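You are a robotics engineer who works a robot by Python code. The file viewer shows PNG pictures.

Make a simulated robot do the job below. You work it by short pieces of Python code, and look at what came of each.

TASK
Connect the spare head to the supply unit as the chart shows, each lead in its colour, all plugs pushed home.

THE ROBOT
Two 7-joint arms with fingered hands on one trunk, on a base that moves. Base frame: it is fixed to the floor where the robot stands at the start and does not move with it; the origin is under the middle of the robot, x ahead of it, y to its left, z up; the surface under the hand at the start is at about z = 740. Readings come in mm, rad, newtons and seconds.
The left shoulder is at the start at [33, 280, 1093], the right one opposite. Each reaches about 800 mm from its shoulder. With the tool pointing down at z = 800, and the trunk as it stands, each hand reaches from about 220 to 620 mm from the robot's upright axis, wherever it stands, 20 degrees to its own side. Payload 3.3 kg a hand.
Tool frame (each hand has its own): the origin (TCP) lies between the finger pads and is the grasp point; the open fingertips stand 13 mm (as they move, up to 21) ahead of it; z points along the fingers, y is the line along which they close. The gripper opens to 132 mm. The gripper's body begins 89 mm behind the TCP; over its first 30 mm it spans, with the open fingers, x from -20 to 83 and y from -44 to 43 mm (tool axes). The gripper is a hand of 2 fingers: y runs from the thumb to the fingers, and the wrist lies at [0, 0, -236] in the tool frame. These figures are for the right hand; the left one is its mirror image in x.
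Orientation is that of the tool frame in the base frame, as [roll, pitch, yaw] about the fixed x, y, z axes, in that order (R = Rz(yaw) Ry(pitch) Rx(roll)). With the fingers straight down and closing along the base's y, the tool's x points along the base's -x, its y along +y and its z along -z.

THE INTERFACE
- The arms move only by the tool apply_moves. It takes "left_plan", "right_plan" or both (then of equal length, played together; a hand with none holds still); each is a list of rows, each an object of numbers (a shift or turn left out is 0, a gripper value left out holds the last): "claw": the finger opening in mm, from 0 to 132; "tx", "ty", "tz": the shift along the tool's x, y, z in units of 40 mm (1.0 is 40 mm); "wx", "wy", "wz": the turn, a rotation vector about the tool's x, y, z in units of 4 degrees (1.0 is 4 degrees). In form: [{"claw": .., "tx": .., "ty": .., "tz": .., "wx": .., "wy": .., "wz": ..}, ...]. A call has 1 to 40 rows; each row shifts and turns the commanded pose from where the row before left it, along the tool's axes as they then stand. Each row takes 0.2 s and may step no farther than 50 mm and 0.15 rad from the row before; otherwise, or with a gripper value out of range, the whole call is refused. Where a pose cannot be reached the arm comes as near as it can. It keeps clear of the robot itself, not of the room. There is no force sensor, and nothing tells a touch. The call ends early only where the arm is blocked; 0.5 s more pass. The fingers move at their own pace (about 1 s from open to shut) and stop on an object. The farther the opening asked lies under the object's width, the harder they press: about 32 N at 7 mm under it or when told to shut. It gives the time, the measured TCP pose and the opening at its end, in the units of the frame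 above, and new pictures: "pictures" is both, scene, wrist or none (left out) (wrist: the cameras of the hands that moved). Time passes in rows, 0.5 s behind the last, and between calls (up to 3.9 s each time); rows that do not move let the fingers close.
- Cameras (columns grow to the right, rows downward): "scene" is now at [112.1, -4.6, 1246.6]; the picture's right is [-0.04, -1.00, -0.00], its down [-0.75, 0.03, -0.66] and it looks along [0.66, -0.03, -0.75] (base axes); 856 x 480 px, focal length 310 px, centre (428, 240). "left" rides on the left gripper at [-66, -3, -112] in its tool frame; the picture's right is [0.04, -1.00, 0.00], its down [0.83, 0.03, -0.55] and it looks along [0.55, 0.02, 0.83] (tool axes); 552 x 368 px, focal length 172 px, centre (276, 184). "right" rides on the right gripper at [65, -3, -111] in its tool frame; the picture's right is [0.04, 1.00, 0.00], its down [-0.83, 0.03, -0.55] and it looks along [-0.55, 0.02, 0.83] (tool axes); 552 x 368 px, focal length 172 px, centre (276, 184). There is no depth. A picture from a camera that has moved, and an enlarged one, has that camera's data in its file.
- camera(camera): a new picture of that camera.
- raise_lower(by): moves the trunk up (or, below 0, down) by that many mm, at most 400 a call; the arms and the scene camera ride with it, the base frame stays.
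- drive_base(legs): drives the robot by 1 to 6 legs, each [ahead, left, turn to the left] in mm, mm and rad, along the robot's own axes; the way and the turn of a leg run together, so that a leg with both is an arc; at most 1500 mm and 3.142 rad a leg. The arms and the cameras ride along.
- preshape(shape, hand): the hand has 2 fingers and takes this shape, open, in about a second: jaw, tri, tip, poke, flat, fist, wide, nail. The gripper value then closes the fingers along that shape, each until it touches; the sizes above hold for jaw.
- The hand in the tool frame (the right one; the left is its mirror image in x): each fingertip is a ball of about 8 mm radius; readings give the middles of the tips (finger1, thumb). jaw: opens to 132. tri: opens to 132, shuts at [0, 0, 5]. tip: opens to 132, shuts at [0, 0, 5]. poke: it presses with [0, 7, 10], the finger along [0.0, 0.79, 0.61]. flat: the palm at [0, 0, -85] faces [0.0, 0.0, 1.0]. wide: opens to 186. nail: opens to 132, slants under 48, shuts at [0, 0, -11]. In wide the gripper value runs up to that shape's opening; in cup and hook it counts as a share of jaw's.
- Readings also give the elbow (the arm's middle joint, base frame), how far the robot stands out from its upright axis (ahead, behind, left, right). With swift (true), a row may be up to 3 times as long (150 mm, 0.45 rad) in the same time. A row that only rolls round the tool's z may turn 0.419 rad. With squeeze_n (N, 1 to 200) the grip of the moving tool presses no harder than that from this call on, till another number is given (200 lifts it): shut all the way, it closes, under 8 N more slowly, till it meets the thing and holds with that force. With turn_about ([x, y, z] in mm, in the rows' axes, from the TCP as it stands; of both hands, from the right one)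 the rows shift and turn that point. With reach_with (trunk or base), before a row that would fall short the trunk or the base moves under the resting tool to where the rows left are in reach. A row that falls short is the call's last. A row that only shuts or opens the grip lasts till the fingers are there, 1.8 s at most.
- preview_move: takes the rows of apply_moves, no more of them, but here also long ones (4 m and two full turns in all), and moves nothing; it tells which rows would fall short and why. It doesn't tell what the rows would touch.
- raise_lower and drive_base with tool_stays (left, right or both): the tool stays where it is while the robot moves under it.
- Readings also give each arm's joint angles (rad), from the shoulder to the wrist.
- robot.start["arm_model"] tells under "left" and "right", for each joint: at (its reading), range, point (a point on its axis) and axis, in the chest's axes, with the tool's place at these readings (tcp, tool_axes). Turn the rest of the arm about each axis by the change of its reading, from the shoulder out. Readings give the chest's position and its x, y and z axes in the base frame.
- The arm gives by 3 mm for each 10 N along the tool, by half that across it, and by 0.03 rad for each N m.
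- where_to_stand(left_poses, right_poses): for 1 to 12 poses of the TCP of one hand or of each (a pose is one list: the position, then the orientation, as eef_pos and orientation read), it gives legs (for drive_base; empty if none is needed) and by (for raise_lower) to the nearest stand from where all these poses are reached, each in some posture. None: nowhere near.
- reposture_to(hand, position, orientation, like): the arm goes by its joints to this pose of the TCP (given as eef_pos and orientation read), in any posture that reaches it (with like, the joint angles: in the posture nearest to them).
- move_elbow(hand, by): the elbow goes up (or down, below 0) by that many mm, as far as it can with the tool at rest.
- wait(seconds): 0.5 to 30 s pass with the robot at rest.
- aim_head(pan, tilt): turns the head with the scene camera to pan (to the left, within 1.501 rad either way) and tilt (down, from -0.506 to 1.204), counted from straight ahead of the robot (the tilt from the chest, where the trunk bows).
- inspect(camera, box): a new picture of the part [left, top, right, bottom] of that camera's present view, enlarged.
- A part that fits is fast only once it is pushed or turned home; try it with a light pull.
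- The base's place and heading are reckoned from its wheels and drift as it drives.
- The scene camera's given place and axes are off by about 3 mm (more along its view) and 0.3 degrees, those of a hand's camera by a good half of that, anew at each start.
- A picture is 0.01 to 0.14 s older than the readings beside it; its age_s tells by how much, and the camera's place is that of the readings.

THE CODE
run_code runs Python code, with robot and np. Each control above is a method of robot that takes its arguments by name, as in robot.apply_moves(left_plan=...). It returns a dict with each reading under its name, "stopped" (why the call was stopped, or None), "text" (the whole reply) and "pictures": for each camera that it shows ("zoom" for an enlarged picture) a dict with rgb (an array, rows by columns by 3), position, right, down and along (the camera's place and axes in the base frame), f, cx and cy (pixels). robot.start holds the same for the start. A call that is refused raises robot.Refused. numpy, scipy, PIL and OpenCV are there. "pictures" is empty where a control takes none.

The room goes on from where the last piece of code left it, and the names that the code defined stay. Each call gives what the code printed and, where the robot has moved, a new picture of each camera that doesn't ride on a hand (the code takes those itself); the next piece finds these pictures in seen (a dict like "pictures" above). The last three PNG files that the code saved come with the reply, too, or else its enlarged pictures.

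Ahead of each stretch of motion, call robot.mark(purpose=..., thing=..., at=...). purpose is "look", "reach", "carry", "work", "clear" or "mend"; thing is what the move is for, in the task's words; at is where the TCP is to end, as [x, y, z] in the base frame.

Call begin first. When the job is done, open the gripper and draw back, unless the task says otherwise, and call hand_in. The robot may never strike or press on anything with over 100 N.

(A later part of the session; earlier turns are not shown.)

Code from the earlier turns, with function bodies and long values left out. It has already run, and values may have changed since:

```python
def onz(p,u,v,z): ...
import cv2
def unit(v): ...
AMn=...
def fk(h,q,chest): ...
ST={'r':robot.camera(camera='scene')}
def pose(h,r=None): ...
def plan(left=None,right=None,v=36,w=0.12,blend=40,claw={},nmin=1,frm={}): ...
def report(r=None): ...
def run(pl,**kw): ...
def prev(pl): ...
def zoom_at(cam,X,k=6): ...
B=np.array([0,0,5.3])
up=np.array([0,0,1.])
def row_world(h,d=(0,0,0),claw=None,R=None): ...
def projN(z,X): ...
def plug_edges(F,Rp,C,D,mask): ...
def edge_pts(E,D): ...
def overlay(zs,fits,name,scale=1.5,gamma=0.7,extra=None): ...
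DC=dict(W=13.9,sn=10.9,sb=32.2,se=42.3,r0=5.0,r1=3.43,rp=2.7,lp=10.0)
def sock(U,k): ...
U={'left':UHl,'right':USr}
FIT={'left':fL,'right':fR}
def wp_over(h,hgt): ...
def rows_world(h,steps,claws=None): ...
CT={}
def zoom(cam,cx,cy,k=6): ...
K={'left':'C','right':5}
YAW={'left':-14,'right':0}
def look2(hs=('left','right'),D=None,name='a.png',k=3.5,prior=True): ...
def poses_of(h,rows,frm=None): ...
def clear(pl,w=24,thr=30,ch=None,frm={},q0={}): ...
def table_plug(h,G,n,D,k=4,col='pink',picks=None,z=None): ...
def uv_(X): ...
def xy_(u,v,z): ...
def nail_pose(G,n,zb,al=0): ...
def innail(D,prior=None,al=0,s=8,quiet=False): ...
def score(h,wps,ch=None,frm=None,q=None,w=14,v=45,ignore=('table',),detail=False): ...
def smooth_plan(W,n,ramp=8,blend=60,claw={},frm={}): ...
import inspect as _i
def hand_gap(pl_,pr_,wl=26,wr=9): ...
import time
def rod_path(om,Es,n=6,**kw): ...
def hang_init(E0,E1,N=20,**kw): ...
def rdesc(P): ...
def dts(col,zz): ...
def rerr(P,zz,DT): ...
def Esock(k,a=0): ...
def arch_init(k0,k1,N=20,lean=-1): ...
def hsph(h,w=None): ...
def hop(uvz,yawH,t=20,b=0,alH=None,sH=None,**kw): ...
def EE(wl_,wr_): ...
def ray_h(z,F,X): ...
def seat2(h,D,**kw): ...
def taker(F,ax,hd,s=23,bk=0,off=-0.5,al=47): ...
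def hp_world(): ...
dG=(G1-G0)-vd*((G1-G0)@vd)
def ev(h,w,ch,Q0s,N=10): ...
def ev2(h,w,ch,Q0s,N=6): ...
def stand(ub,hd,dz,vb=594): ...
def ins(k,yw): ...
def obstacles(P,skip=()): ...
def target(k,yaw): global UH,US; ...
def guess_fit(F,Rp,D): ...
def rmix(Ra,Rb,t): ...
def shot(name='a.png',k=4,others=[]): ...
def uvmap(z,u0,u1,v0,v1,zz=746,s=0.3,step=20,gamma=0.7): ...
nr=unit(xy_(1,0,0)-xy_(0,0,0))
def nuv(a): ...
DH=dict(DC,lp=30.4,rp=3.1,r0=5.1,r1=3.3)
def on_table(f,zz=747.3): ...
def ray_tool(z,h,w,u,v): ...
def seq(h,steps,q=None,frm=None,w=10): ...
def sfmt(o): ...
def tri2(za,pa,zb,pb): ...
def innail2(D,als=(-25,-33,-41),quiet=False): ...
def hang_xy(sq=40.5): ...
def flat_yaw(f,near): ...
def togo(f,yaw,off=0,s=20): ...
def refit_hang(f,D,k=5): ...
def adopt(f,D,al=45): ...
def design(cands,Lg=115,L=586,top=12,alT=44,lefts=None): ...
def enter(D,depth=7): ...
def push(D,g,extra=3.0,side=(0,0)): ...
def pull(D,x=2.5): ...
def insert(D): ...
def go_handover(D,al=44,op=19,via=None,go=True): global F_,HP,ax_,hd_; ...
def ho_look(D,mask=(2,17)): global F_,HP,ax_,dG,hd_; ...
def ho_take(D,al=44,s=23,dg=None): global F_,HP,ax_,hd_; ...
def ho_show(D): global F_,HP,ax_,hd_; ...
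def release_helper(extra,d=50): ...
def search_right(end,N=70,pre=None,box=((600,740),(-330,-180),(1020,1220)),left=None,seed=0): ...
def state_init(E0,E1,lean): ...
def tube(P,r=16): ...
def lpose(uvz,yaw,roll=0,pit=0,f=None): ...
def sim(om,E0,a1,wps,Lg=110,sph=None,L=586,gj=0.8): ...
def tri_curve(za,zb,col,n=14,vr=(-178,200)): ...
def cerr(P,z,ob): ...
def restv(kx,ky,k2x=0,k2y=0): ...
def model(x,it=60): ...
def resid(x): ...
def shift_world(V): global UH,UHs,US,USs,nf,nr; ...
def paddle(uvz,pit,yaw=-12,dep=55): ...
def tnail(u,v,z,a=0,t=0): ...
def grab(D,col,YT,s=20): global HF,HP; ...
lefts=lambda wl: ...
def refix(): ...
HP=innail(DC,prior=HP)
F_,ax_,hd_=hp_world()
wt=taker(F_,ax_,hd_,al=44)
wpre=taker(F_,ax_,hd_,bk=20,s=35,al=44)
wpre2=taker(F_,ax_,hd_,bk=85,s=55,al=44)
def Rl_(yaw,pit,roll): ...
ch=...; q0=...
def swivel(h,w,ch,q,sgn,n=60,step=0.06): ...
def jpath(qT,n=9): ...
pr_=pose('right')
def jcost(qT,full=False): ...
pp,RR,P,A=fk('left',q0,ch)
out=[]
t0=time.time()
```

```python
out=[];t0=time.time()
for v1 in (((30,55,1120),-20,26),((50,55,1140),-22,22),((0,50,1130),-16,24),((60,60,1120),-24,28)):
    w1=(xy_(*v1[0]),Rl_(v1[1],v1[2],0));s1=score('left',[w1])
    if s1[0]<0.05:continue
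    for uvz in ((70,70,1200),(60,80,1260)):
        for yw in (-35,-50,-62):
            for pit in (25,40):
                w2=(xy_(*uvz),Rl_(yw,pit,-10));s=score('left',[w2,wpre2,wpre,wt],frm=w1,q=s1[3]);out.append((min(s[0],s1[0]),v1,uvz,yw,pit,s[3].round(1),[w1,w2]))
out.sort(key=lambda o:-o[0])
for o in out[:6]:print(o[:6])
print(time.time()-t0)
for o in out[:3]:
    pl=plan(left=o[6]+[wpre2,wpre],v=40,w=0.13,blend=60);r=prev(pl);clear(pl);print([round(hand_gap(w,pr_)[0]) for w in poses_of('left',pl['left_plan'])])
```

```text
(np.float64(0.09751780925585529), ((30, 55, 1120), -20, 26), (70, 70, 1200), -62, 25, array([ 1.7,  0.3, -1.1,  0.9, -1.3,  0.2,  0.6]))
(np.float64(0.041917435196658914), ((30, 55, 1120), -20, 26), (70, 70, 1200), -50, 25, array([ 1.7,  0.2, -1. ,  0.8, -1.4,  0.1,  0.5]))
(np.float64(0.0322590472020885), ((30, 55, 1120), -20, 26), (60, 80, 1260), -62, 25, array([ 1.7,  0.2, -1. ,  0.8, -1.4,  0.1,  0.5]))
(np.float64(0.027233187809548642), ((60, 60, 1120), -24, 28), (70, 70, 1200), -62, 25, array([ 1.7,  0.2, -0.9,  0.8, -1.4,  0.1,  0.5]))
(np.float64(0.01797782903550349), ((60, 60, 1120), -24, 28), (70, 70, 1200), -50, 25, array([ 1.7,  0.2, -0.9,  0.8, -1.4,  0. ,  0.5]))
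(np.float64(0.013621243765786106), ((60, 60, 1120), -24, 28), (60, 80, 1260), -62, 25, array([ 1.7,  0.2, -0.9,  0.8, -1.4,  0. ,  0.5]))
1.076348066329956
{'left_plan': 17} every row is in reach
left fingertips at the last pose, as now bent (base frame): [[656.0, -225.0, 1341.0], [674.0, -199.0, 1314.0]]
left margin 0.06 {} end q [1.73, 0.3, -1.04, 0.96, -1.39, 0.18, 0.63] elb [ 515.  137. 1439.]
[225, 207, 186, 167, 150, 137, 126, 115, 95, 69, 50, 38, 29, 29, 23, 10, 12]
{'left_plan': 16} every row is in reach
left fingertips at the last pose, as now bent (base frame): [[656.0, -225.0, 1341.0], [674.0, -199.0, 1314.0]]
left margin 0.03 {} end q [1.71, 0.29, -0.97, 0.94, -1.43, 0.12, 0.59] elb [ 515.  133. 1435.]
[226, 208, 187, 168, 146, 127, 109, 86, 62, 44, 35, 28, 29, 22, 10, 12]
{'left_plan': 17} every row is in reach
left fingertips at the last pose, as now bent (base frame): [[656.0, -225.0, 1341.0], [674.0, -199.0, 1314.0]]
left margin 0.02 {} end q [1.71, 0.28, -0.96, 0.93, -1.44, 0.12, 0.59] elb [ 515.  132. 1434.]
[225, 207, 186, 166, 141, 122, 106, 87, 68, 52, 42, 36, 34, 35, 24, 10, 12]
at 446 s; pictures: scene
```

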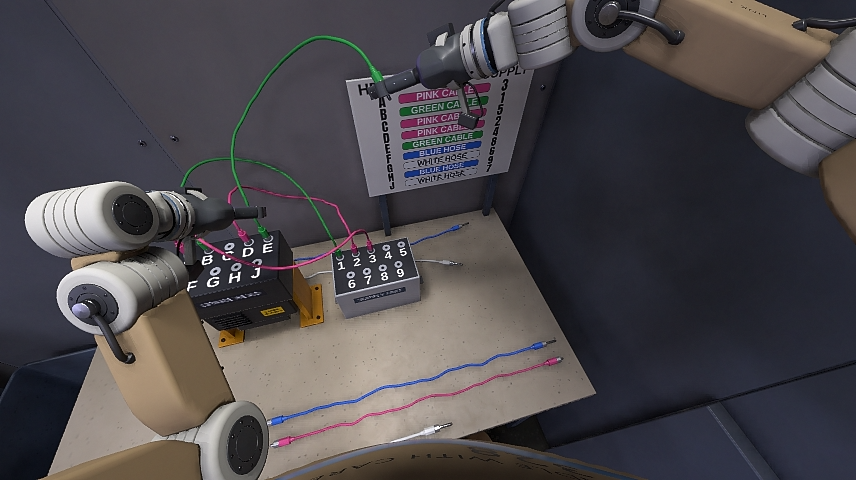

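```python
pl=plan(left=out[0][6]+[wpre2,wpre],v=36,w=0.12,blend=60);r=prev(pl)
def ho_look(D):
    global F_,ax_,hd_,HP,dG
    HP=innail(D,prior=HP);F_,ax_,hd_=hp_world();z=zoom_at('left',F_+ax_*24,4.5);p,R=pose('right');Rp=R@HP['Rt']
    E=[e for e in plug_edges(F_,Rp,z['position'],D,(-1,19)) if e[0] in('cone','end') or (e[0]=='oct' and len(e)==4) or (e[0]=='ring' and e[3]=='sb')];P,T=edge_pts(E,D);P=F_+P@Rp.T;T=T@Rp.T
    g=cv2.GaussianBlur(z['rgb'].astype(np.float32),(0,0),1.0);uv=projN(z,P);t=projN(z,P+0.1*T)-uv;t/=np.linalg.norm(t,axis=1,keepdims=True);nn=np.c_[-t[:,1],t[:,0]]
    gx,gy=cv2.Sobel(g,cv2.CV_32F,1,0),cv2.Sobel(g,cv2.CV_32F,0,1);best=(-1,0,0)
    for dx in range(-24,25):
        for dy in range(-24,25):
            q=np.clip(np.round(uv+[dx,dy]-0.5).astype(int),0,[g.shape[1]-1,g.shape[0]-1]);e=np.linalg.norm(gx[q[:,1],q[:,0]]*nn[:,:1]+gy[q[:,1],q[:,0]]*nn[:,1:],axis=1);s=np.minimum(e,120).mean()-0.004*(dx*dx+dy*dy)
            if s>best[0]:best=(s,dx,dy)
    dep=(F_+ax_*28-z['position'])@z['along'];dG=(z['right']*best[1]+z['down']*best[2])*dep/z['f'];print('dG',dG,best)
    overlay([z,HP['z']],[dict(uv=uv+best[1:],ok=[True]*len(uv)),HP],'a.png',scale=1.3)
if 'short' not in r['text']:
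    r=run(pl);ho_look(DC)
```

```text
{'left_plan': 18} every row is in reach
left fingertips at the last pose, as now bent (base frame): [[656.0, -225.0, 1341.0], [675.0, -199.0, 1314.0]]
left [665.2, -209.7, 1329.8] [2.37, -0.374, -0.286] w 25.0 q [1.81, 0.37, -1.26, 1.09, -1.23, 0.33, 0.77] elb [507.6, 154.9, 1450.9]
right [667.3, -226.3, 1298.4] [2.665, 1.042, -2.816] w 9.2 q [1.64, 0.33, -1.42, 1.31, -0.65, 0.18, 0.18] elb [302.4, -524.5, 1401.9]
t 450.1 base [123.8, -94.3, -0.308] chest [128.2, -100.2, 1378.8] stopped None
["left joints allow a turn about the tool's z of: [4.538, -2.443]"]
helper F_t [ 12.02  -0.22 -17.18] alpha -15.5 side 0.5 s 13.2 off -2.8 roll 0 inl 0.68 [[0.0, 10.9, -11.9], [-0.1, -13.3, -12.2]]
dG [ 3.78  2.66 -0.19] (np.float64(95.05805881297557), 18, 15)
at 450 s; pictures: scene, a.png
```

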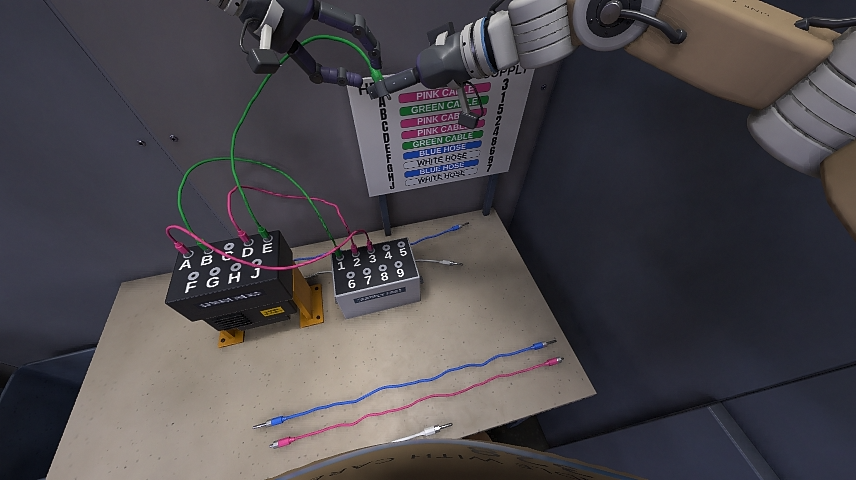

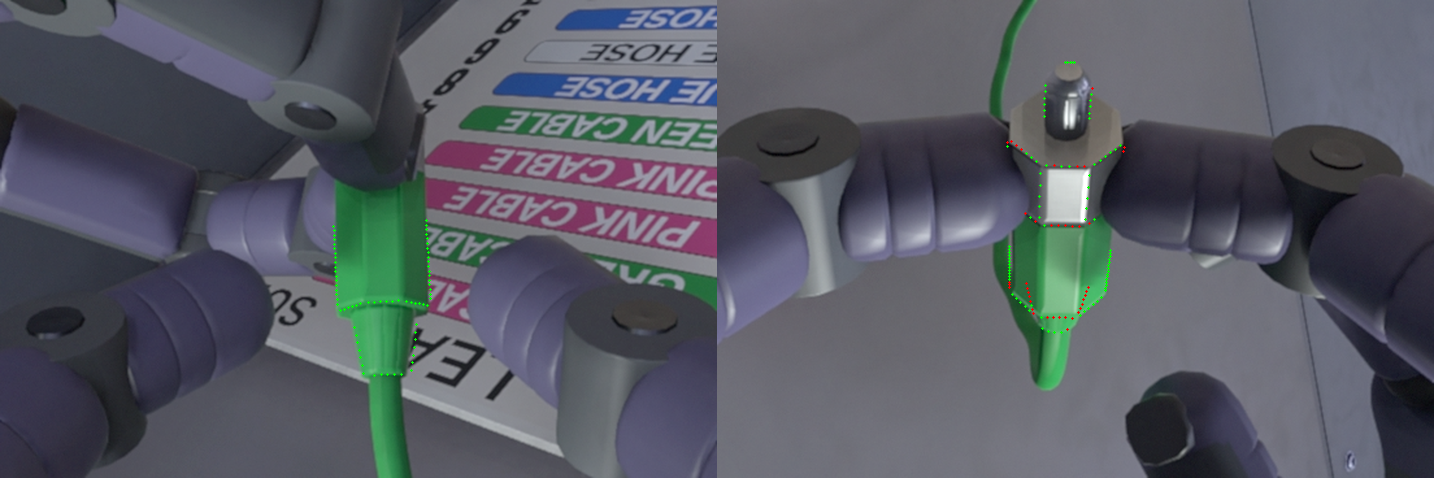

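```python
def dg_plane():
    p,R=pose('left');vd=unit(F_+ax_*28-(p+R@CT['left']));return dG-vd*(dG@hd_)/(vd@hd_)
dg=dg_plane();print(dg);Fho=F_+dg
ho_take(DC,dg=dg,s=22.5)
```

```text
[3.48 3.19 0.08]
left [667.4, -223.4, 1315.7] [2.363, -0.354, -0.283] w 25.0 q [1.79, 0.32, -1.28, 1.02, -1.2, 0.34, 0.75] elb [508.9, 142.9, 1446.3]
right [667.5, -226.5, 1298.2] [2.663, 1.042, -2.816] w 9.1 q [1.64, 0.33, -1.42, 1.31, -0.65, 0.18, 0.18] elb [301.8, -526.6, 1399.7]
t 451.9 base [123.8, -94.3, -0.308] chest [128.4, -100.4, 1378.8] stopped None
["left joints allow a turn about the tool's z of: [4.712, -2.443]"]
helper F_t [  9.42  -0.36 -13.53] alpha -14.1 side 0.1 s 9.7 off -0.2 roll 1 inl 0.56 [[0.0, 10.9, -11.9], [-0.1, -13.3, -12.2]]
ball minus plug: s 22.4 ahead -2.9 side 1.4
at 452 s; pictures: scene, a.png
```

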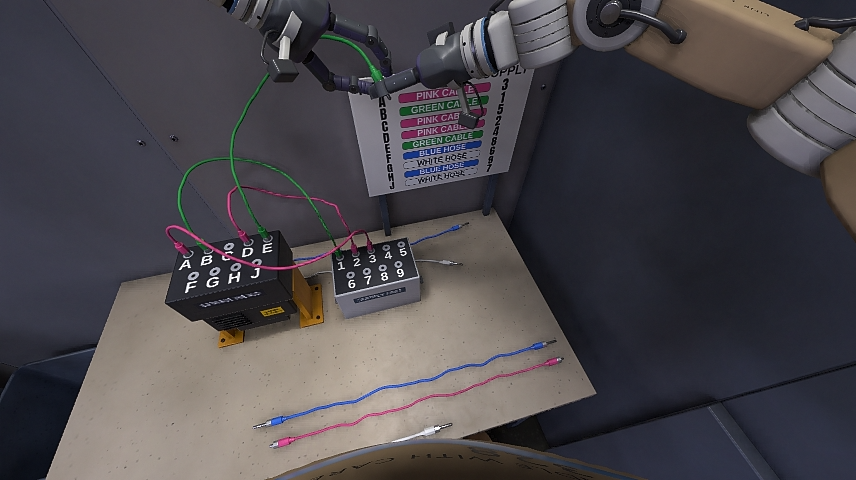

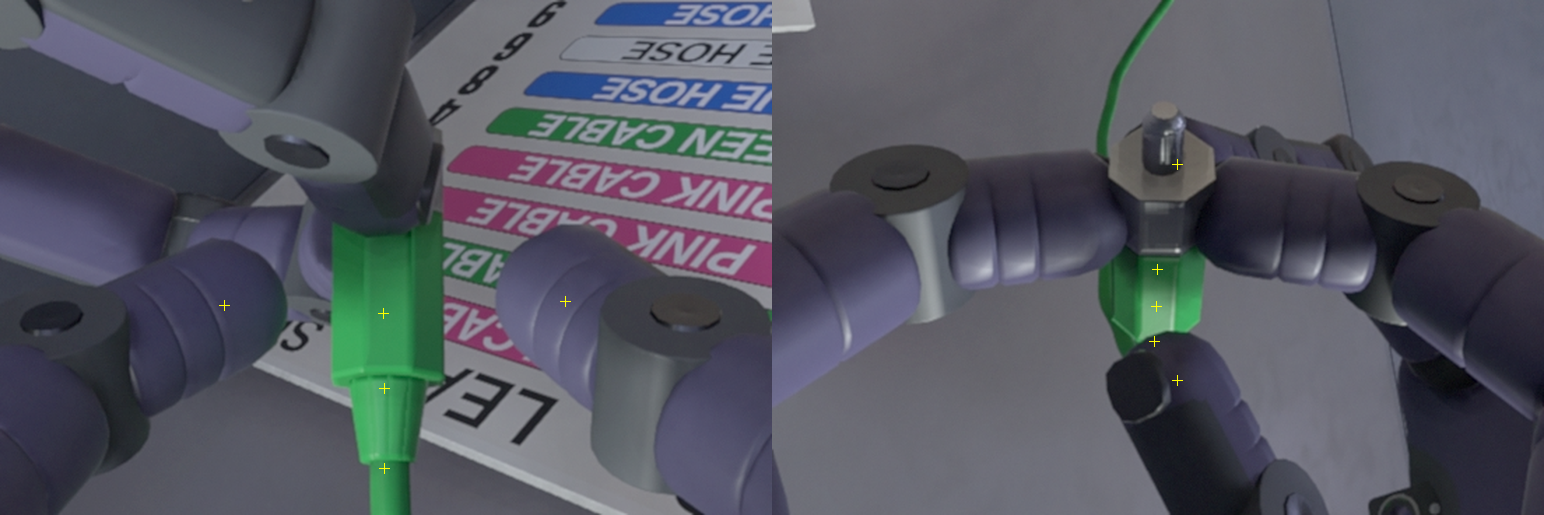

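```python
r=run({'left_plan':rows_world('left',[hd_*2.8])+[{}]});ho_show(DC);p,R=pose('left')
if abs((p+R@B-F_)@hd_)<1.3:
    HPk=dict(HP);r=run({'left_plan':[{'claw':0},{},{}]});print(ST['r']['left_fingertips'])
    overlay([zoom('left',276,166,4.5),zoom('right',276,205,4)],[None,None],'b.png',scale=1.2)
```

```text
left [669.5, -225.4, 1315.1] [2.363, -0.354, -0.283] w 25.0 q [1.79, 0.31, -1.28, 1.0, -1.2, 0.34, 0.74] elb [509.3, 137.4, 1446.4]
right [667.5, -226.5, 1298.1] [2.663, 1.042, -2.817] w 9.1 q [1.64, 0.33, -1.42, 1.31, -0.65, 0.18, 0.18] elb [301.8, -526.6, 1399.7]
t 452.4 base [123.8, -94.3, -0.308] chest [128.4, -100.6, 1378.8] stopped None
["left joints allow a turn about the tool's z of: [4.712, -2.443]"]
helper F_t [ 6.57 -0.38 -9.51] alpha -12.4 side -0.2 s 6.1 off 2.9 roll 4 inl 0.57 [[0.0, 10.9, -11.9], [-0.1, -13.3, -12.2]]
ball minus plug: s 19.0 ahead -0.0 side -1.3
left [669.3, -225.7, 1314.7] [2.363, -0.354, -0.283] w 8.7 q [1.79, 0.31, -1.28, 1.0, -1.2, 0.34, 0.74] elb [509.3, 137.4, 1446.4]
right [667.3, -226.3, 1298.7] [2.663, 1.043, -2.816] w 9.1 q [1.64, 0.33, -1.42, 1.31, -0.65, 0.18, 0.18] elb [302.4, -523.3, 1402.2]
t 454.0 base [123.8, -94.3, -0.308] chest [128.4, -100.4, 1378.8] stopped None
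["left joints allow a turn about the tool's z of: [4.712, -2.443]"]
[[-0.2, 11.2, 5.3], [1.0, -11.4, 4.3]]
at 454 s; pictures: scene, a.png, b.png
```

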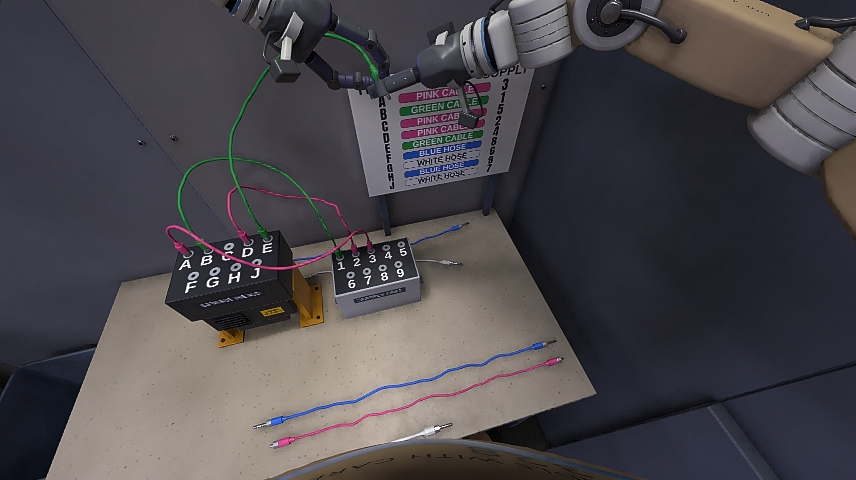

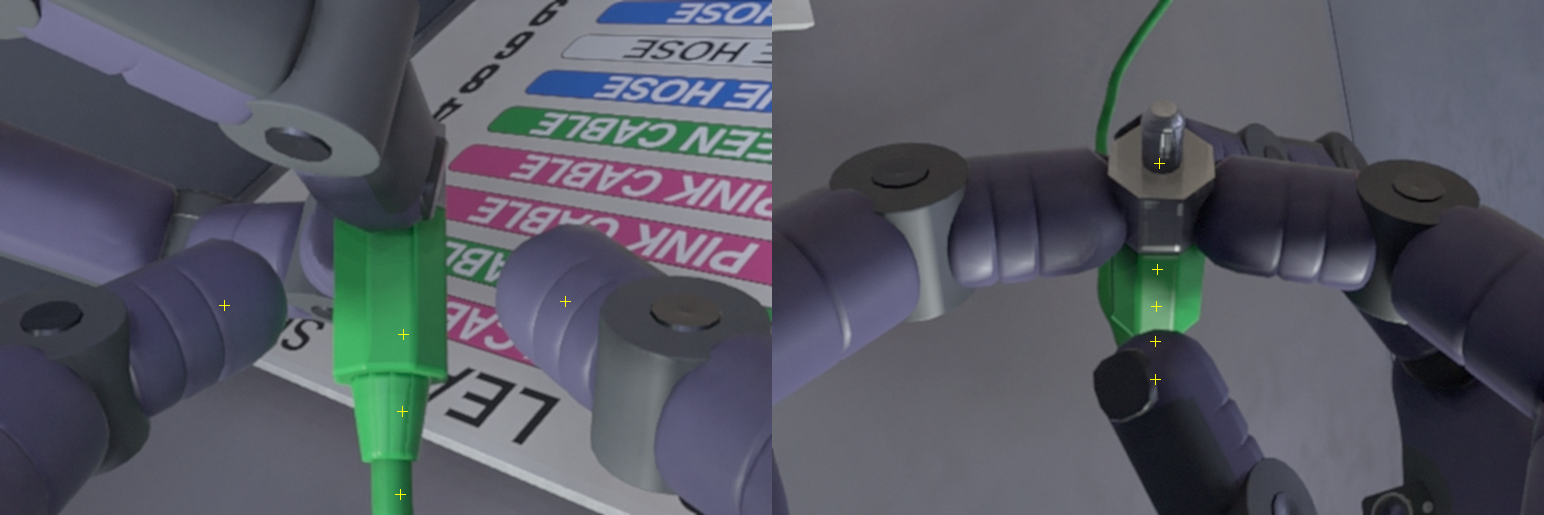

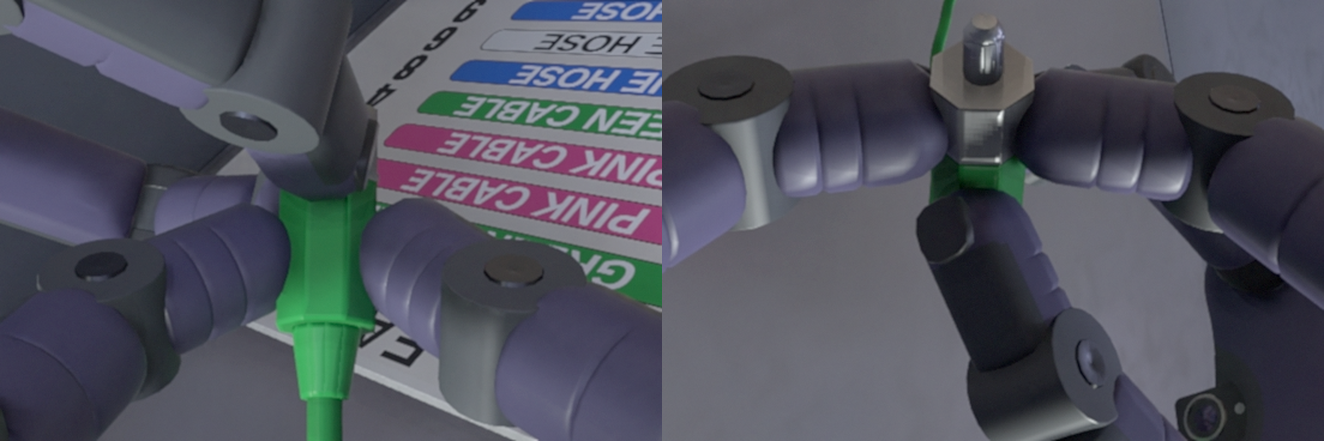

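```python
report()
print(U,K,YAW)
```

```text
left [669.3, -225.7, 1314.7] [2.363, -0.354, -0.283] w 8.7 q [1.79, 0.31, -1.28, 1.0, -1.2, 0.34, 0.74] elb [509.3, 137.4, 1446.4]
right [667.3, -226.3, 1298.7] [2.663, 1.043, -2.816] w 9.1 q [1.64, 0.33, -1.42, 1.31, -0.65, 0.18, 0.18] elb [302.4, -523.3, 1402.2]
t 454.0 base [123.8, -94.3, -0.308] chest [128.4, -100.4, 1378.8] stopped None
{'left': {'o': array([743.76, 208.09, 989.35]), 'th': np.float64(-0.09187398505349184), 'P': 40.49}, 'right': {'o': array([718. , -88.6, 869.8]), 'th': np.float64(-0.10995574287564276), 'P': 40.49}} {'left': 'E', 'right': 5} {'left': -6, 'right': 0}
at 454 s; pictures: none, as the robot has not moved
```

```python
from PIL import Image
ps={c:robot.camera(camera=c)['pictures'][c] for c in ('scene','left','right')}
im=Image.new('RGB',(1104,368+480*1104//856))
im.paste(Image.fromarray(ps['scene']['rgb']).resize((1104,480*1104//856)),(0,0))
im.paste(Image.fromarray(ps['left']['rgb']),(0,480*1104//856));im.paste(Image.fromarray(ps['right']['rgb']),(552,480*1104//856));im.save('a.png')
```

```text
at 454 s; pictures: a.png
```

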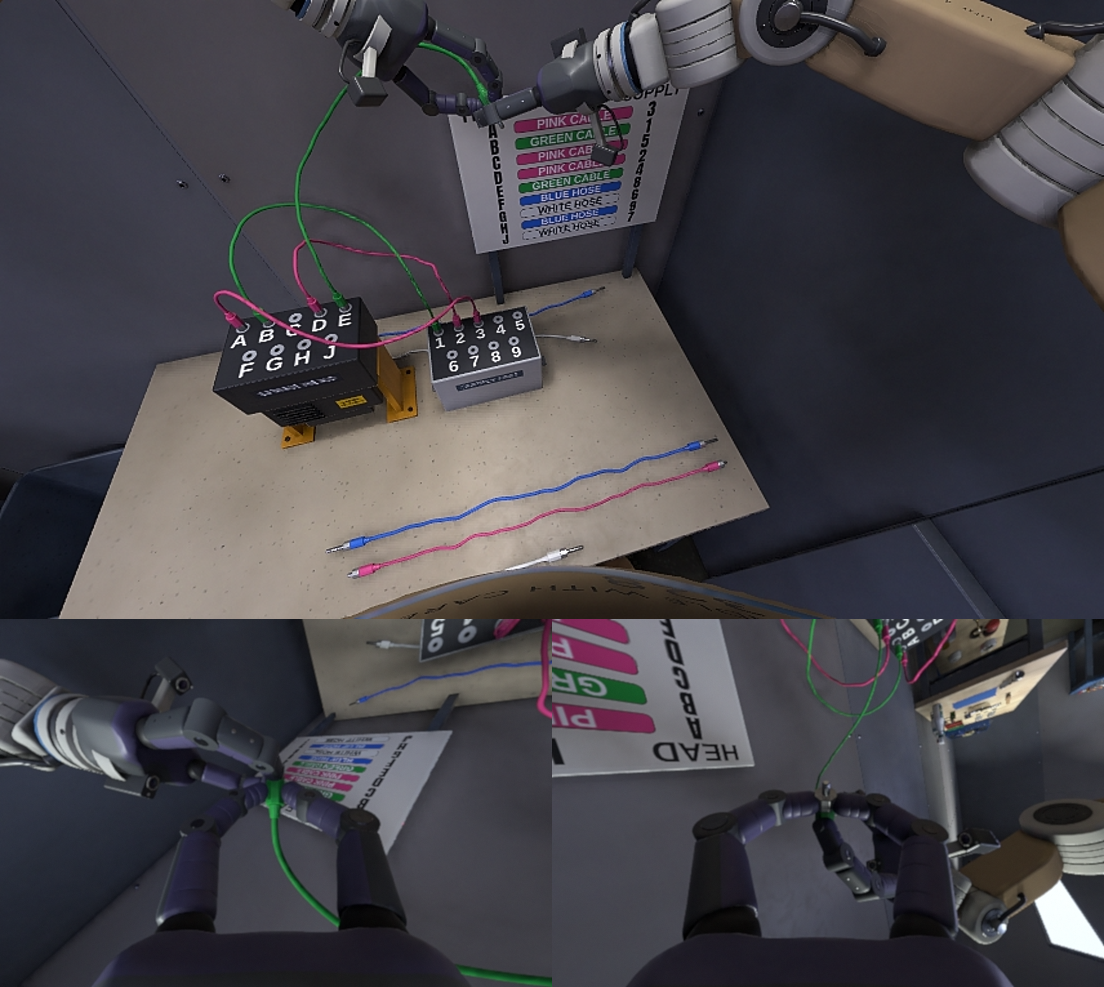

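```python
target(4,-9)
FIT['left']=guess_fit(Fho,pose('right')[1]@HP['Rt'],DC)
f=FIT['left'];print(f['Ft'],f['al'],f['ax'],uv_(f['F']))
w4=wp_over('left',13);print(w4[0],uv_(w4[0]),sock(U['left'],4))
for dzr in (0,-50,-80,-110):
  for yaw in (-9,-16,-2):
    YAW['left']=yaw;w4=wp_over('left',13);w5=wp_over('left',-12)
    mid=(xy_(135,45,1130),rmix(pose('left')[1],w4[1],0.6))
    o,q=seq('left',[('ride',dzr),('arm',[(mid[0]+up*dzr*0.5,mid[1]),(w4[0]+up*60,w4[1]),w4,w5])])
    print(dzr,yaw,sfmt(o),q.round(2))
YAW['left']=-9
```

```text
[-16.32   0.5   20.4 ] 44.822904978770694 [0.59 0.31 0.75] [ 161.4    50.02 1295.75]
[ 703.77 -199.97  918.39] [120.09   5.14 918.39] [ 706.42 -202.2   869.8 ]
0 -9 9.00 163 chart | 0.17 -2 plug3 [ 1.09 -0.23 -1.93  0.46 -0.41 -0.62  0.73]
0 -16 9.00 163 chart | 0.30 -4 plug3 [ 1.12 -0.1  -1.94  0.66 -0.34 -0.62  0.64]
0 -2 9.00 163 chart | -0.22 0 plug3 [ 0.97 -0.31 -1.56  0.26 -0.18 -0.76  0.32]
-50 -9 9.00 154 chart | 0.29 -2 plug3 [ 1.25 -0.1  -1.9   0.83 -0.63 -0.76  0.94]
-50 -16 9.00 154 chart | 0.31 -4 plug3 [ 1.25  0.   -1.89  0.96 -0.52 -0.74  0.78]
-50 -2 9.00 154 chart | 0.17 0 plug3 [ 1.23 -0.23 -1.9   0.63 -0.7  -0.75  1.03]
-80 -9 9.00 153 chart | 0.27 -2 plug3 [ 1.33 -0.07 -1.87  0.96 -0.75 -0.79  1.03]
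-80 -16 9.00 153 chart | 0.30 -4 plug3 [ 1.32  0.04 -1.85  1.08 -0.63 -0.78  0.85]
-80 -2 9.00 153 chart | 0.21 0 plug3 [ 1.32 -0.19 -1.88  0.78 -0.84 -0.78  1.16]
-110 -9 9.00 152 chart | 0.24 -2 plug3 [ 1.4  -0.04 -1.84  1.05 -0.87 -0.81  1.12]
-110 -16 9.00 152 chart | 0.29 -4 plug3 [ 1.38  0.06 -1.81  1.17 -0.75 -0.8   0.93]
-110 -2 9.00 152 chart | 0.19 0 plug3 [ 1.4  -0.16 -1.86  0.89 -0.96 -0.78  1.26]
at 454 s; pictures: none, as the robot has not moved
```

```python
print(DC,DH)
z=zoom_at('scene',np.array([316,-505,746.]),5);overlay([z],[None],'a.png',scale=1.0);zP=z;print(z['rgb'].shape)
```

```text
{'W': 13.9, 'sn': 11.2, 'sb': 32.6, 'se': 42.6, 'r0': 5.0, 'r1': 3.43, 'rp': 2.7, 'lp': 9.7} {'W': 13.9, 'sn': 11.2, 'sb': 32.6, 'se': 42.6, 'r0': 5.1, 'r1': 3.3, 'rp': 3.1, 'lp': 30.4}
(480, 856, 3)
at 454 s; pictures: a.png
```

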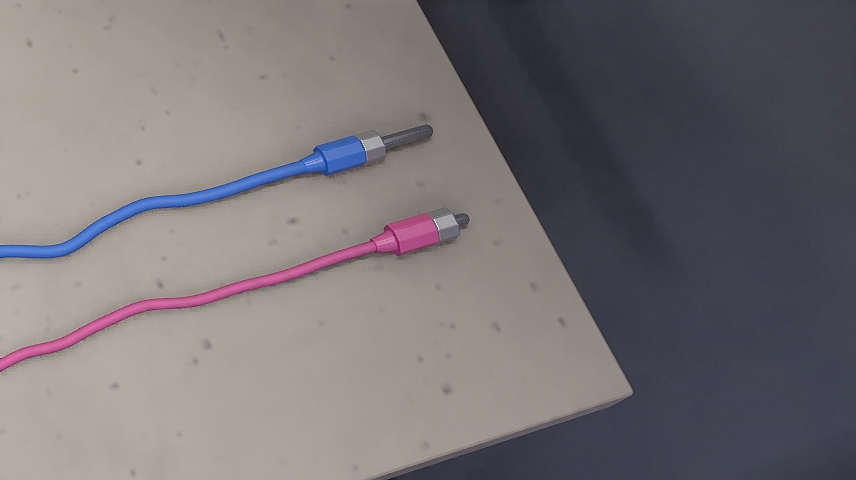

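```python
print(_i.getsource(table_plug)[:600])
Fp=onz(zP,456,223,747);Ep=onz(zP,388,240,747);n3=unit(Fp-Ep);print(Fp,Ep,n3,np.linalg.norm(Fp-Ep),uv_(Fp))
Fb=onz(zP,383,146,747);Eb=onz(zP,319,160,747);print(Fb,Eb,unit(Fb-Eb),uv_(Fb),(Fb-Fp)@np.cross(up,n3))
G3=Fp-8*n3
for al in (0,5,10):
    w=nail_pose(G3,n3,780,al);w2=nail_pose(G3,n3,749.3,al)
    mid=(np.array([500,-380,1020.]),w[1])
    o,q=seq('right',[('arm',release_helper([])+[(np.array([620,-270,1130.]),rmix(pose('right')[1],w[1],0.45)),mid]),('arm',[w]),('arm',[w2])])
    print(al,sfmt(o),q.round(2))
for yaw in (-9,-11,-13):
    YAW['left']=yaw;w4=wp_over('left',13);w5=wp_over('left',-12)
    mid=(xy_(135,35,1130),rmix(pose('left')[1],w4[1],0.5))
    r=robot.preview_move(**plan(left=[mid,(w4[0]+up*60,w4[1]),w4,w5]));print(yaw,r['text'][:300])
```

```text
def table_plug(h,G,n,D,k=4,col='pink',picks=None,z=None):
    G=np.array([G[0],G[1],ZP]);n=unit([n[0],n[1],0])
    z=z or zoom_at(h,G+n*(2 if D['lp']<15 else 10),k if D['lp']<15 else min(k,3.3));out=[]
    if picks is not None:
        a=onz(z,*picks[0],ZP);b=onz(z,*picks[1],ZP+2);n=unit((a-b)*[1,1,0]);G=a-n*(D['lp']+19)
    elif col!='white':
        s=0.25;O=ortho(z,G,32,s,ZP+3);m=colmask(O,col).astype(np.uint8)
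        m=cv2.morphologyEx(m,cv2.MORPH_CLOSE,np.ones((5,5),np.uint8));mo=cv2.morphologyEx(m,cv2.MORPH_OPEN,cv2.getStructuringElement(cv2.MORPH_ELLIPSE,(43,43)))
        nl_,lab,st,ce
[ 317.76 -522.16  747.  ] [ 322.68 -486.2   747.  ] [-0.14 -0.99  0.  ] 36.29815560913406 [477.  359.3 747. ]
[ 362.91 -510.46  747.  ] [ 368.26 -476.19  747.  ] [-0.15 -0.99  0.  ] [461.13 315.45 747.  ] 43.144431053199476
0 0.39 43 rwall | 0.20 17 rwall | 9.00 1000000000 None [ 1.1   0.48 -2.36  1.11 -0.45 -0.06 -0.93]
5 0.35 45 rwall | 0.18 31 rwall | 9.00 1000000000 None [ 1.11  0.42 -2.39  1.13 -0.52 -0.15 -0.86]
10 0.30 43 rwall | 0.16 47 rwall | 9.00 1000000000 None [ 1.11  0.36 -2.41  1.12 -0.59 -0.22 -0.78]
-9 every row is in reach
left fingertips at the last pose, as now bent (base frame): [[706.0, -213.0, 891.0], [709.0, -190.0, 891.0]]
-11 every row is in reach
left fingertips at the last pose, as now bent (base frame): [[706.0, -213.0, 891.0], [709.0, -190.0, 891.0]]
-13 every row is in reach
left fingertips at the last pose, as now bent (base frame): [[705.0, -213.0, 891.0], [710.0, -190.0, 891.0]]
at 454 s; pictures: scene
```

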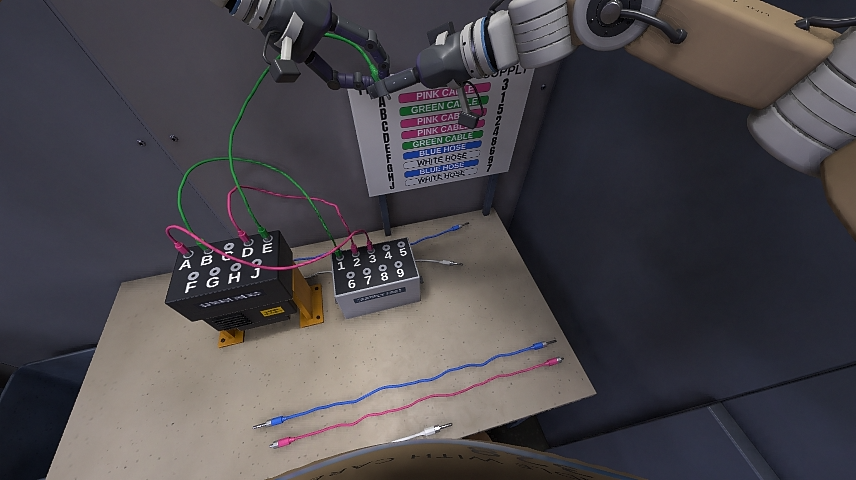

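```python
def nail_pick(f,zb=749.3,s=8,sq=20,lift=14,al=0):
    G=f['F']+f['ax']*s
    pl=plan(right=[nail_pose(G,f['n'],zb+11,al),nail_pose(G,f['n'],zb,al)],v=10,w=0.06,blend=4)
    pl['right_plan']+=[{},{'claw':0},{},{},{}]
    if lift:
        R=nail_pose(G,f['n'],zb,al)[1];pl['right_plan']+=[row_world('right',(0,0,lift*0.4),R=R),row_world('right',(0,0,lift*0.6),R=R)]
    return run(pl,squeeze_n=sq)
YAW['left']=-10
wh=nail_pose(G3,n3,782,6)
wr=search_right((np.array([440,-410,960.]),wh[1]),N=60,box=((540,700),(-350,-200),(1040,1240)))
wr=wr+[(wh[0]+up*50+[10,8,0],wh[1]),wh]
print([w[0].round() for w in wr]);print(score('right',wr)[:3])
pl0,Rl0=pose('left');w4=wp_over('left',13)
wl=[(xy_(150,20,1190),rmix(Rl0,w4[1],0.25)),(xy_(140,8,1050),rmix(Rl0,w4[1],0.65)),(w4[0]+up*45+nr*6,w4[1]),w4]
print(score('left',wl)[:3])
pr=plan(right=wr,v=38,w=0.125,blend=40)['right_plan'];plf=smooth_plan({'left':wl},22,ramp=5,blend=60)['left_plan'];print(len(pr),len(plf))
pr=[{'claw':30},{}]+pr;plf=[{}]*9+plf;N=max(len(pr),len(plf));pl={'left_plan':plf+[{}]*(N-len(plf)),'right_plan':pr+[{}]*(N-len(pr))}
PL=poses_of('left',pl['left_plan']);PR=poses_of('right',pl['right_plan']);print([int(hand_gap(a,b,10,30)[0]) for a,b in zip(PL,PR)])
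clear(pl,w=12);prev(pl)
```

```text
(np.float64(0.37900049026190974), np.float64(45.37987366330873), 'rwall') [ 626.14 -284.76 1220.14    0.51   -5.76]
[array([ 633., -249., 1271.]), array([ 626., -285., 1220.]), array([ 440., -410.,  960.]), array([ 328., -507.,  821.]), array([ 318., -515.,  771.])]
(np.float64(0.1941470921326669), np.float64(19.188262015380246), 'rwall')
(np.float64(0.30575705153851734), np.float64(2.6602884047262485), 'plug3')
24 22
[10, 10, 18, 41, 57, 65, 74, 82, 85, 96, 113, 130, 144, 158, 168, 176, 186, 198, 218, 243, 268, 289, 310, 326, 330, 324, 307, 300, 299, 298, 298]
left margin 0.27 {'plug3': (3.3, 30, 1)} end q [1.1, -0.1, -1.86, 0.74, -0.47, -0.74, 0.75] elb [ 454.   32. 1241.]
right margin 0.19 {'table': (17.1, 30, 0), 'rwall': (23.3, 23, 23)} end q [1.15, 0.46, -2.38, 1.3, -0.6, -0.22, -0.81] elb [ 250. -551. 1250.]
{'left_plan': 31, 'right_plan': 31} every row is in reach
left fingertips at the last pose, as now bent (base frame): [[706.0, -213.0, 916.0], [709.0, -190.0, 916.0]]
right fingertips at the last pose, as now bent (base frame): [[308.0, -511.0, 782.0], [332.0, -514.0, 782.0]]
at 454 s; pictures: scene
```

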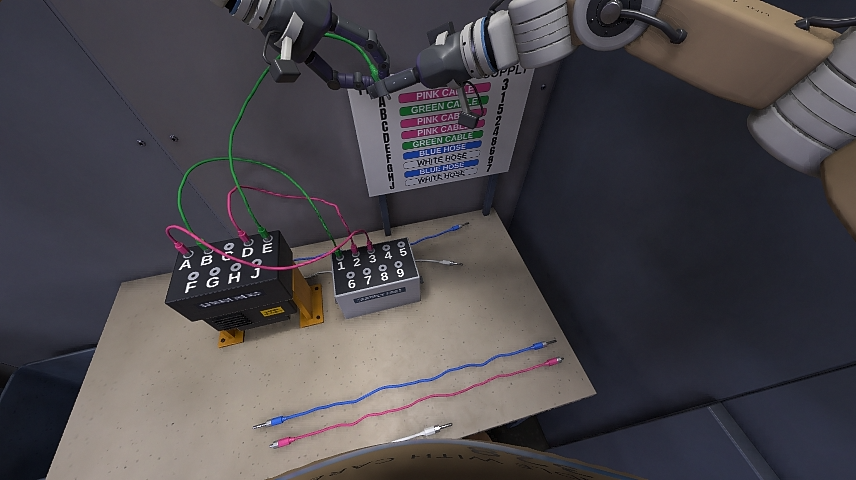

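```python
robot.mark(purpose='carry',thing='green cable plug to supply socket 4',at=w4[0].tolist())
run(pl)
o=look2(('left',))
```

```text
left [703.9, -199.4, 918.8] [3.072, -0.786, -0.121] w 9.0 q [1.1, -0.08, -1.84, 0.77, -0.48, -0.76, 0.74] elb [456.0, 37.4, 1242.2]
right [319.3, -513.3, 770.1] [3.141, -0.097, -1.702] w 30.3 q [1.06, 0.54, -2.16, 1.3, -0.7, -0.3, -0.94] elb [223.9, -562.8, 1238.1]
t 462.2 base [123.8, -94.3, -0.308] chest [127.2, -102.0, 1378.3] stopped None
["left joints allow a turn about the tool's z of: [1.571, -2.967]", "right joints allow a turn about the tool's z of: [6.283, -2.269]"]
left tip_t [-23.14   0.15  27.36] alpha 42.4 side -2.5 s 22.2 off 0.7 roll -2 inl 0.75 rms 0.32 
holes [5, 7, 8, 9, 4] o [717.1  -81.1  868.74] th -5.48 rms 0.098
left tip minus hole [ 1.07  0.23 14.41] tilt deg [ 2.51 -0.08]
at 462 s; pictures: scene, a.png
```

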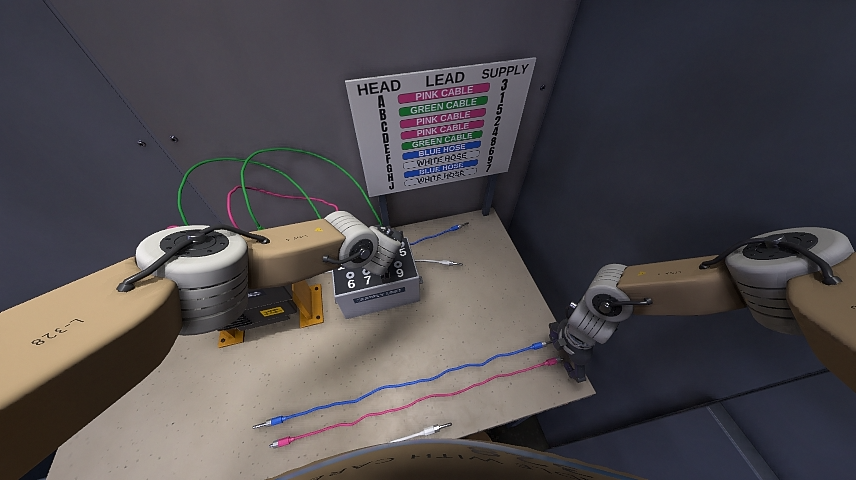

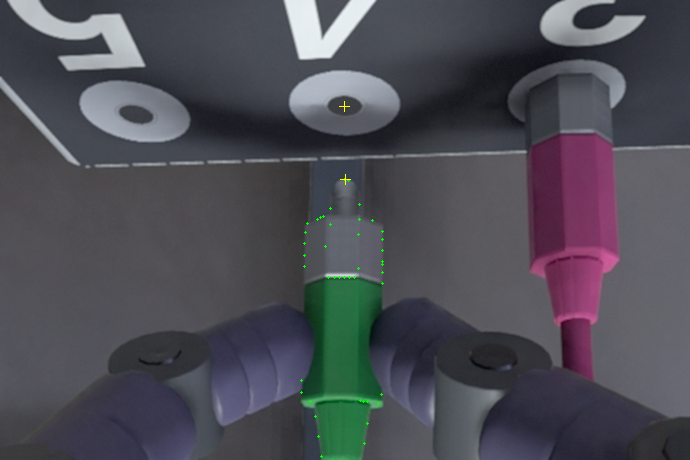

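```python
ok=insert(DC)
```

```text
left [702.4, -199.9, 900.6] [3.073, -0.83, -0.122] w 9.1 q [1.04, -0.13, -1.91, 0.67, -0.36, -0.75, 0.71] elb [436.1, 29.9, 1228.7]
right [319.0, -513.5, 770.4] [3.141, -0.097, -1.702] w 30.3 q [1.06, 0.53, -2.16, 1.29, -0.7, -0.3, -0.94] elb [227.0, -558.4, 1237.0]
t 463.9 base [123.8, -94.3, -0.308] chest [125.6, -101.9, 1378.9] stopped None
["left joints allow a turn about the tool's z of: [0.873, -2.443]"]
left tip_t [-23.55   0.22  26.56] alpha 40.7 side -2.4 s 22.0 off 0.8 roll -1 inl 0.80 rms 0.32 
holes [5, 7, 8, 9] o [718.55 -81.56 868.28] th -5.54 rms 0.016
left nut face minus hole [-0.75  0.09  6.76]
  gap along the sight line 6.46 tilt [ 1.7  -0.05] tcp [ 702.4 -199.9  900.6]
left [702.6, -201.1, 894.5] [3.071, -0.833, -0.122] w 9.1 q [1.02, -0.16, -1.92, 0.58, -0.33, -0.71, 0.68] elb [426.9, 22.5, 1223.4]
right [317.6, -513.2, 770.0] [3.141, -0.097, -1.702] w 30.3 q [1.06, 0.53, -2.16, 1.29, -0.7, -0.3, -0.94] elb [227.0, -558.4, 1237.0]
t 464.8 base [123.8, -94.3, -0.308] chest [124.6, -101.2, 1379.6] stopped None
["left joints allow a turn about the tool's z of: [0.524, -2.094]"]
left tip_t [-23.6   -0.2   25.97] alpha 39.1 side -3.0 s 21.6 off 1.1 roll -2 inl 0.64 rms 0.37 
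holes [5, 7, 8, 9] o [718.61 -82.37 869.35] th -5.72 rms 0.015
left nut face minus hole [-0.33 -0.03 -0.06]
  gap along the sight line -0.18 tilt [ 2.99 -0.84] tcp [ 702.6 -201.1  894.5]
  preload 6.7
left [702.4, -201.2, 897.2] [3.076, -0.829, -0.125] w 8.9 q [1.03, -0.13, -1.91, 0.66, -0.35, -0.75, 0.7] elb [436.9, 30.3, 1225.2]
right [319.9, -512.7, 770.5] [3.141, -0.097, -1.702] w 30.3 q [1.06, 0.54, -2.16, 1.3, -0.7, -0.31, -0.94] elb [225.4, -561.6, 1239.0]
t 466.5 base [123.8, -94.3, -0.308] chest [128.4, -102.3, 1378.5] stopped None
["left joints allow a turn about the tool's z of: [1.047, -2.443]"]
left tip_t [-23.12   0.05  27.02] alpha 42.8 side -2.6 s 22.0 off 0.2 roll -1 inl 0.69 rms 0.29 
holes [5, 7, 8, 9] o [718.98 -82.81 870.4 ] th -5.54 rms 0.012
left nut face minus hole [-0.91  0.18  1.24]
  gap along the sight line 0.88 tilt [-0.33  0.01] tcp [ 702.4 -201.2  897.2]
  pull -0.2
NOT YET
at 467 s; pictures: scene, a.png
```

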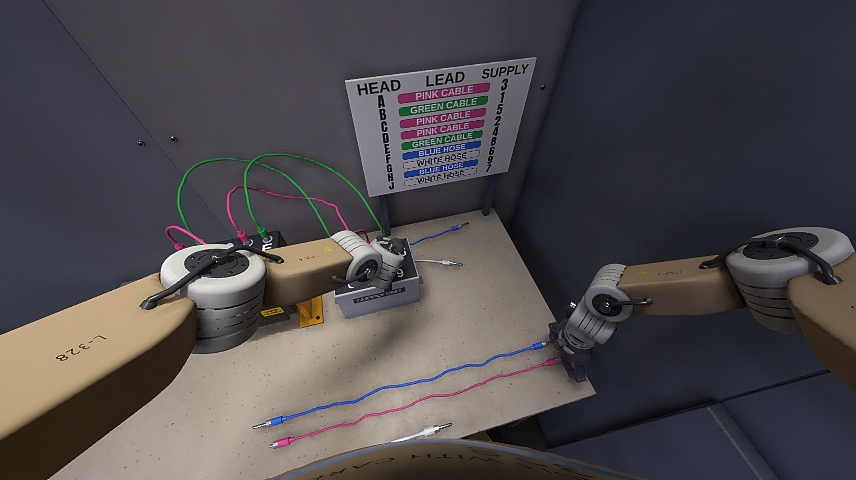

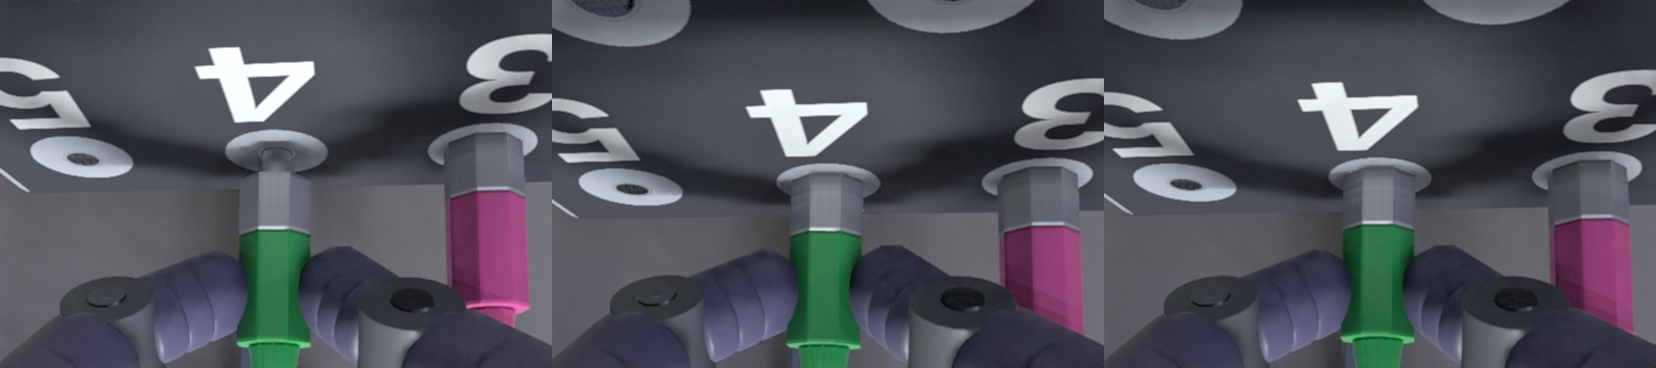

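```python
zA=zoom_at('left',FIT['left']['F']+nr*-15,4.5)
ST['zc']+=2.0;run({'left_plan':rows_world('left',[(0,0,1.0)]*2)+[{}]});g,d=seat2('left',DC);print('pull',ST['zc']-pose('left')[0][2])
zB=zoom_at('left',FIT['left']['F']+nr*-15,4.5);overlay([zA,zB],[None,None],'a.png',scale=1.5)
```

```text
left [701.3, -201.4, 900.2] [3.076, -0.829, -0.126] w 8.9 q [1.06, -0.13, -1.95, 0.67, -0.38, -0.74, 0.76] elb [441.9, 29.7, 1230.6]
right [319.8, -512.7, 770.4] [3.141, -0.097, -1.702] w 30.3 q [1.06, 0.54, -2.16, 1.3, -0.7, -0.31, -0.94] elb [225.2, -561.1, 1235.2]
t 467.2 base [123.8, -94.3, -0.308] chest [128.3, -102.2, 1378.6] stopped None
["left joints allow a turn about the tool's z of: [1.047, -2.618]"]
left tip_t [-24.19   0.12  27.25] alpha 40.6 side -2.3 s 22.9 off 0.9 roll -1 inl 0.71 rms 0.30 
holes [5, 7, 8, 9] o [717.69 -83.02 870.99] th -5.56 rms 0.040
left nut face minus hole [-0.88  0.14  2.71]
  gap along the sight line 2.36 tilt [ 1.86 -0.12] tcp [ 701.3 -201.4  900.2]
pull -1.2000000000000455
at 467 s; pictures: scene, a.png
```

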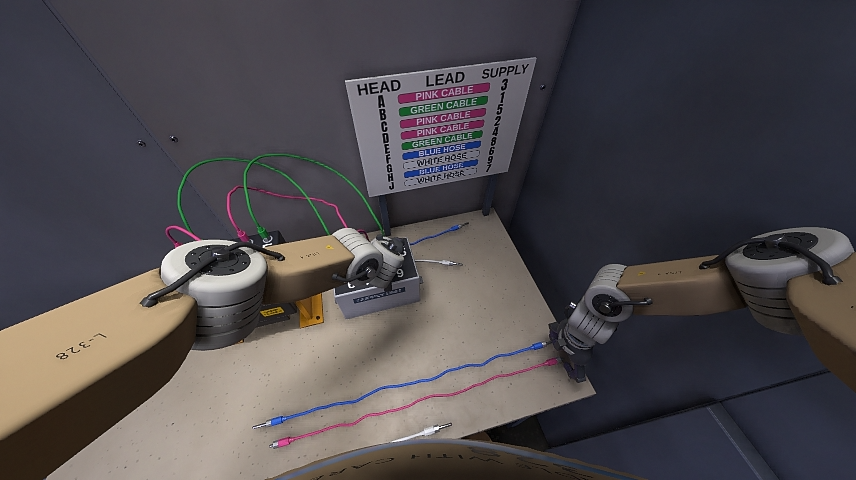

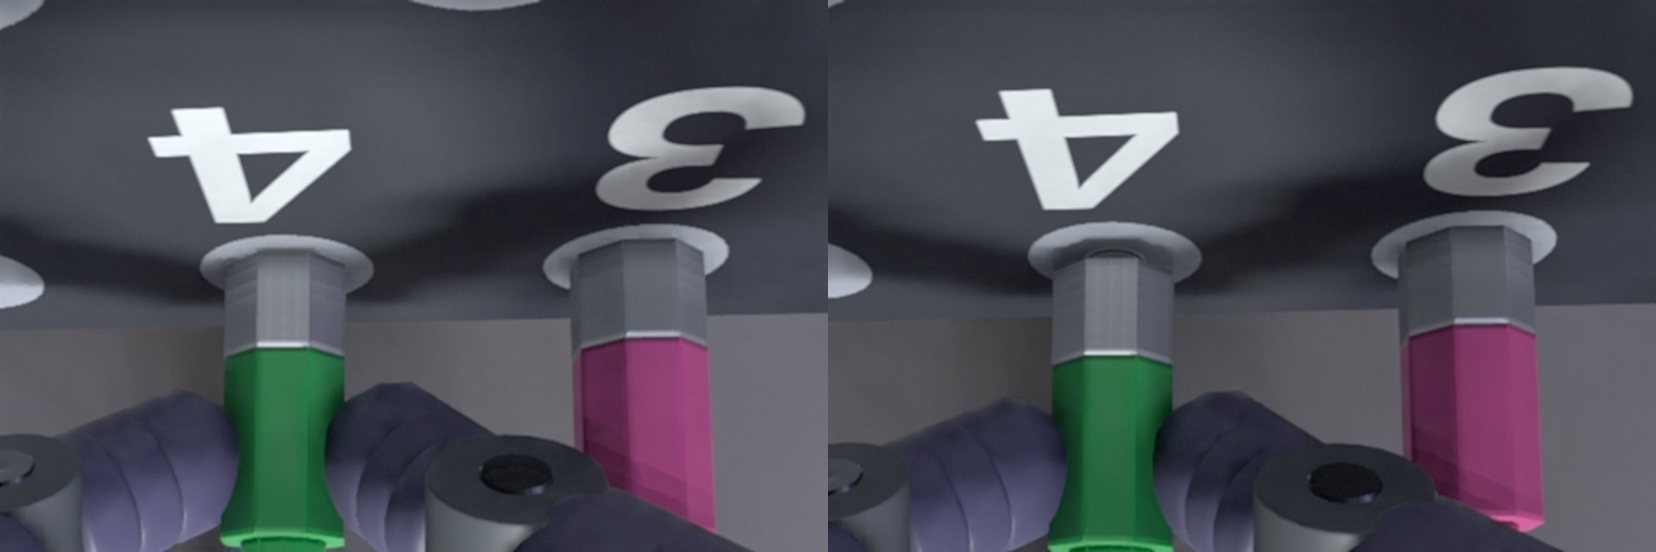

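```python
D=DC
g,d=enter(D,D['lp']-2.7);z1=zoom_at('left',FIT['left']['F']+nr*-15,4.5)
if 1<g<7.3:
    g,d=push(D,g,extra=3.5);z2=zoom_at('left',FIT['left']['F']+nr*-15,4.5)
    overlay([z1,z2],[None,None],'a.png',scale=1.5)
```

```text
left [700.6, -201.4, 902.2] [3.076, -0.86, -0.127] w 9.0 q [1.05, -0.13, -1.96, 0.69, -0.36, -0.77, 0.76] elb [436.9, 27.5, 1230.4]
right [319.4, -512.8, 770.6] [3.141, -0.097, -1.702] w 30.3 q [1.06, 0.53, -2.16, 1.29, -0.7, -0.3, -0.94] elb [226.5, -559.6, 1236.0]
t 468.8 base [123.8, -94.3, -0.308] chest [126.8, -102.0, 1379.6] stopped None
["left joints allow a turn about the tool's z of: [0.873, -2.443]"]
left tip_t [-24.85   0.19  25.69] alpha 37.6 side -2.5 s 22.4 off 1.0 roll -2 inl 0.72 rms 0.35 
holes [5, 7, 8, 9] o [717.41 -83.12 868.52] th -5.68 rms 0.011
left nut face minus hole [-1.34  0.23  7.82]
  gap along the sight line 7.33 tilt [ 3.05 -0.55] tcp [ 700.6 -201.4  902.2]
at 469 s; pictures: scene, 1001_zoom.png, 1003_zoom.png, 1005_zoom.png
```

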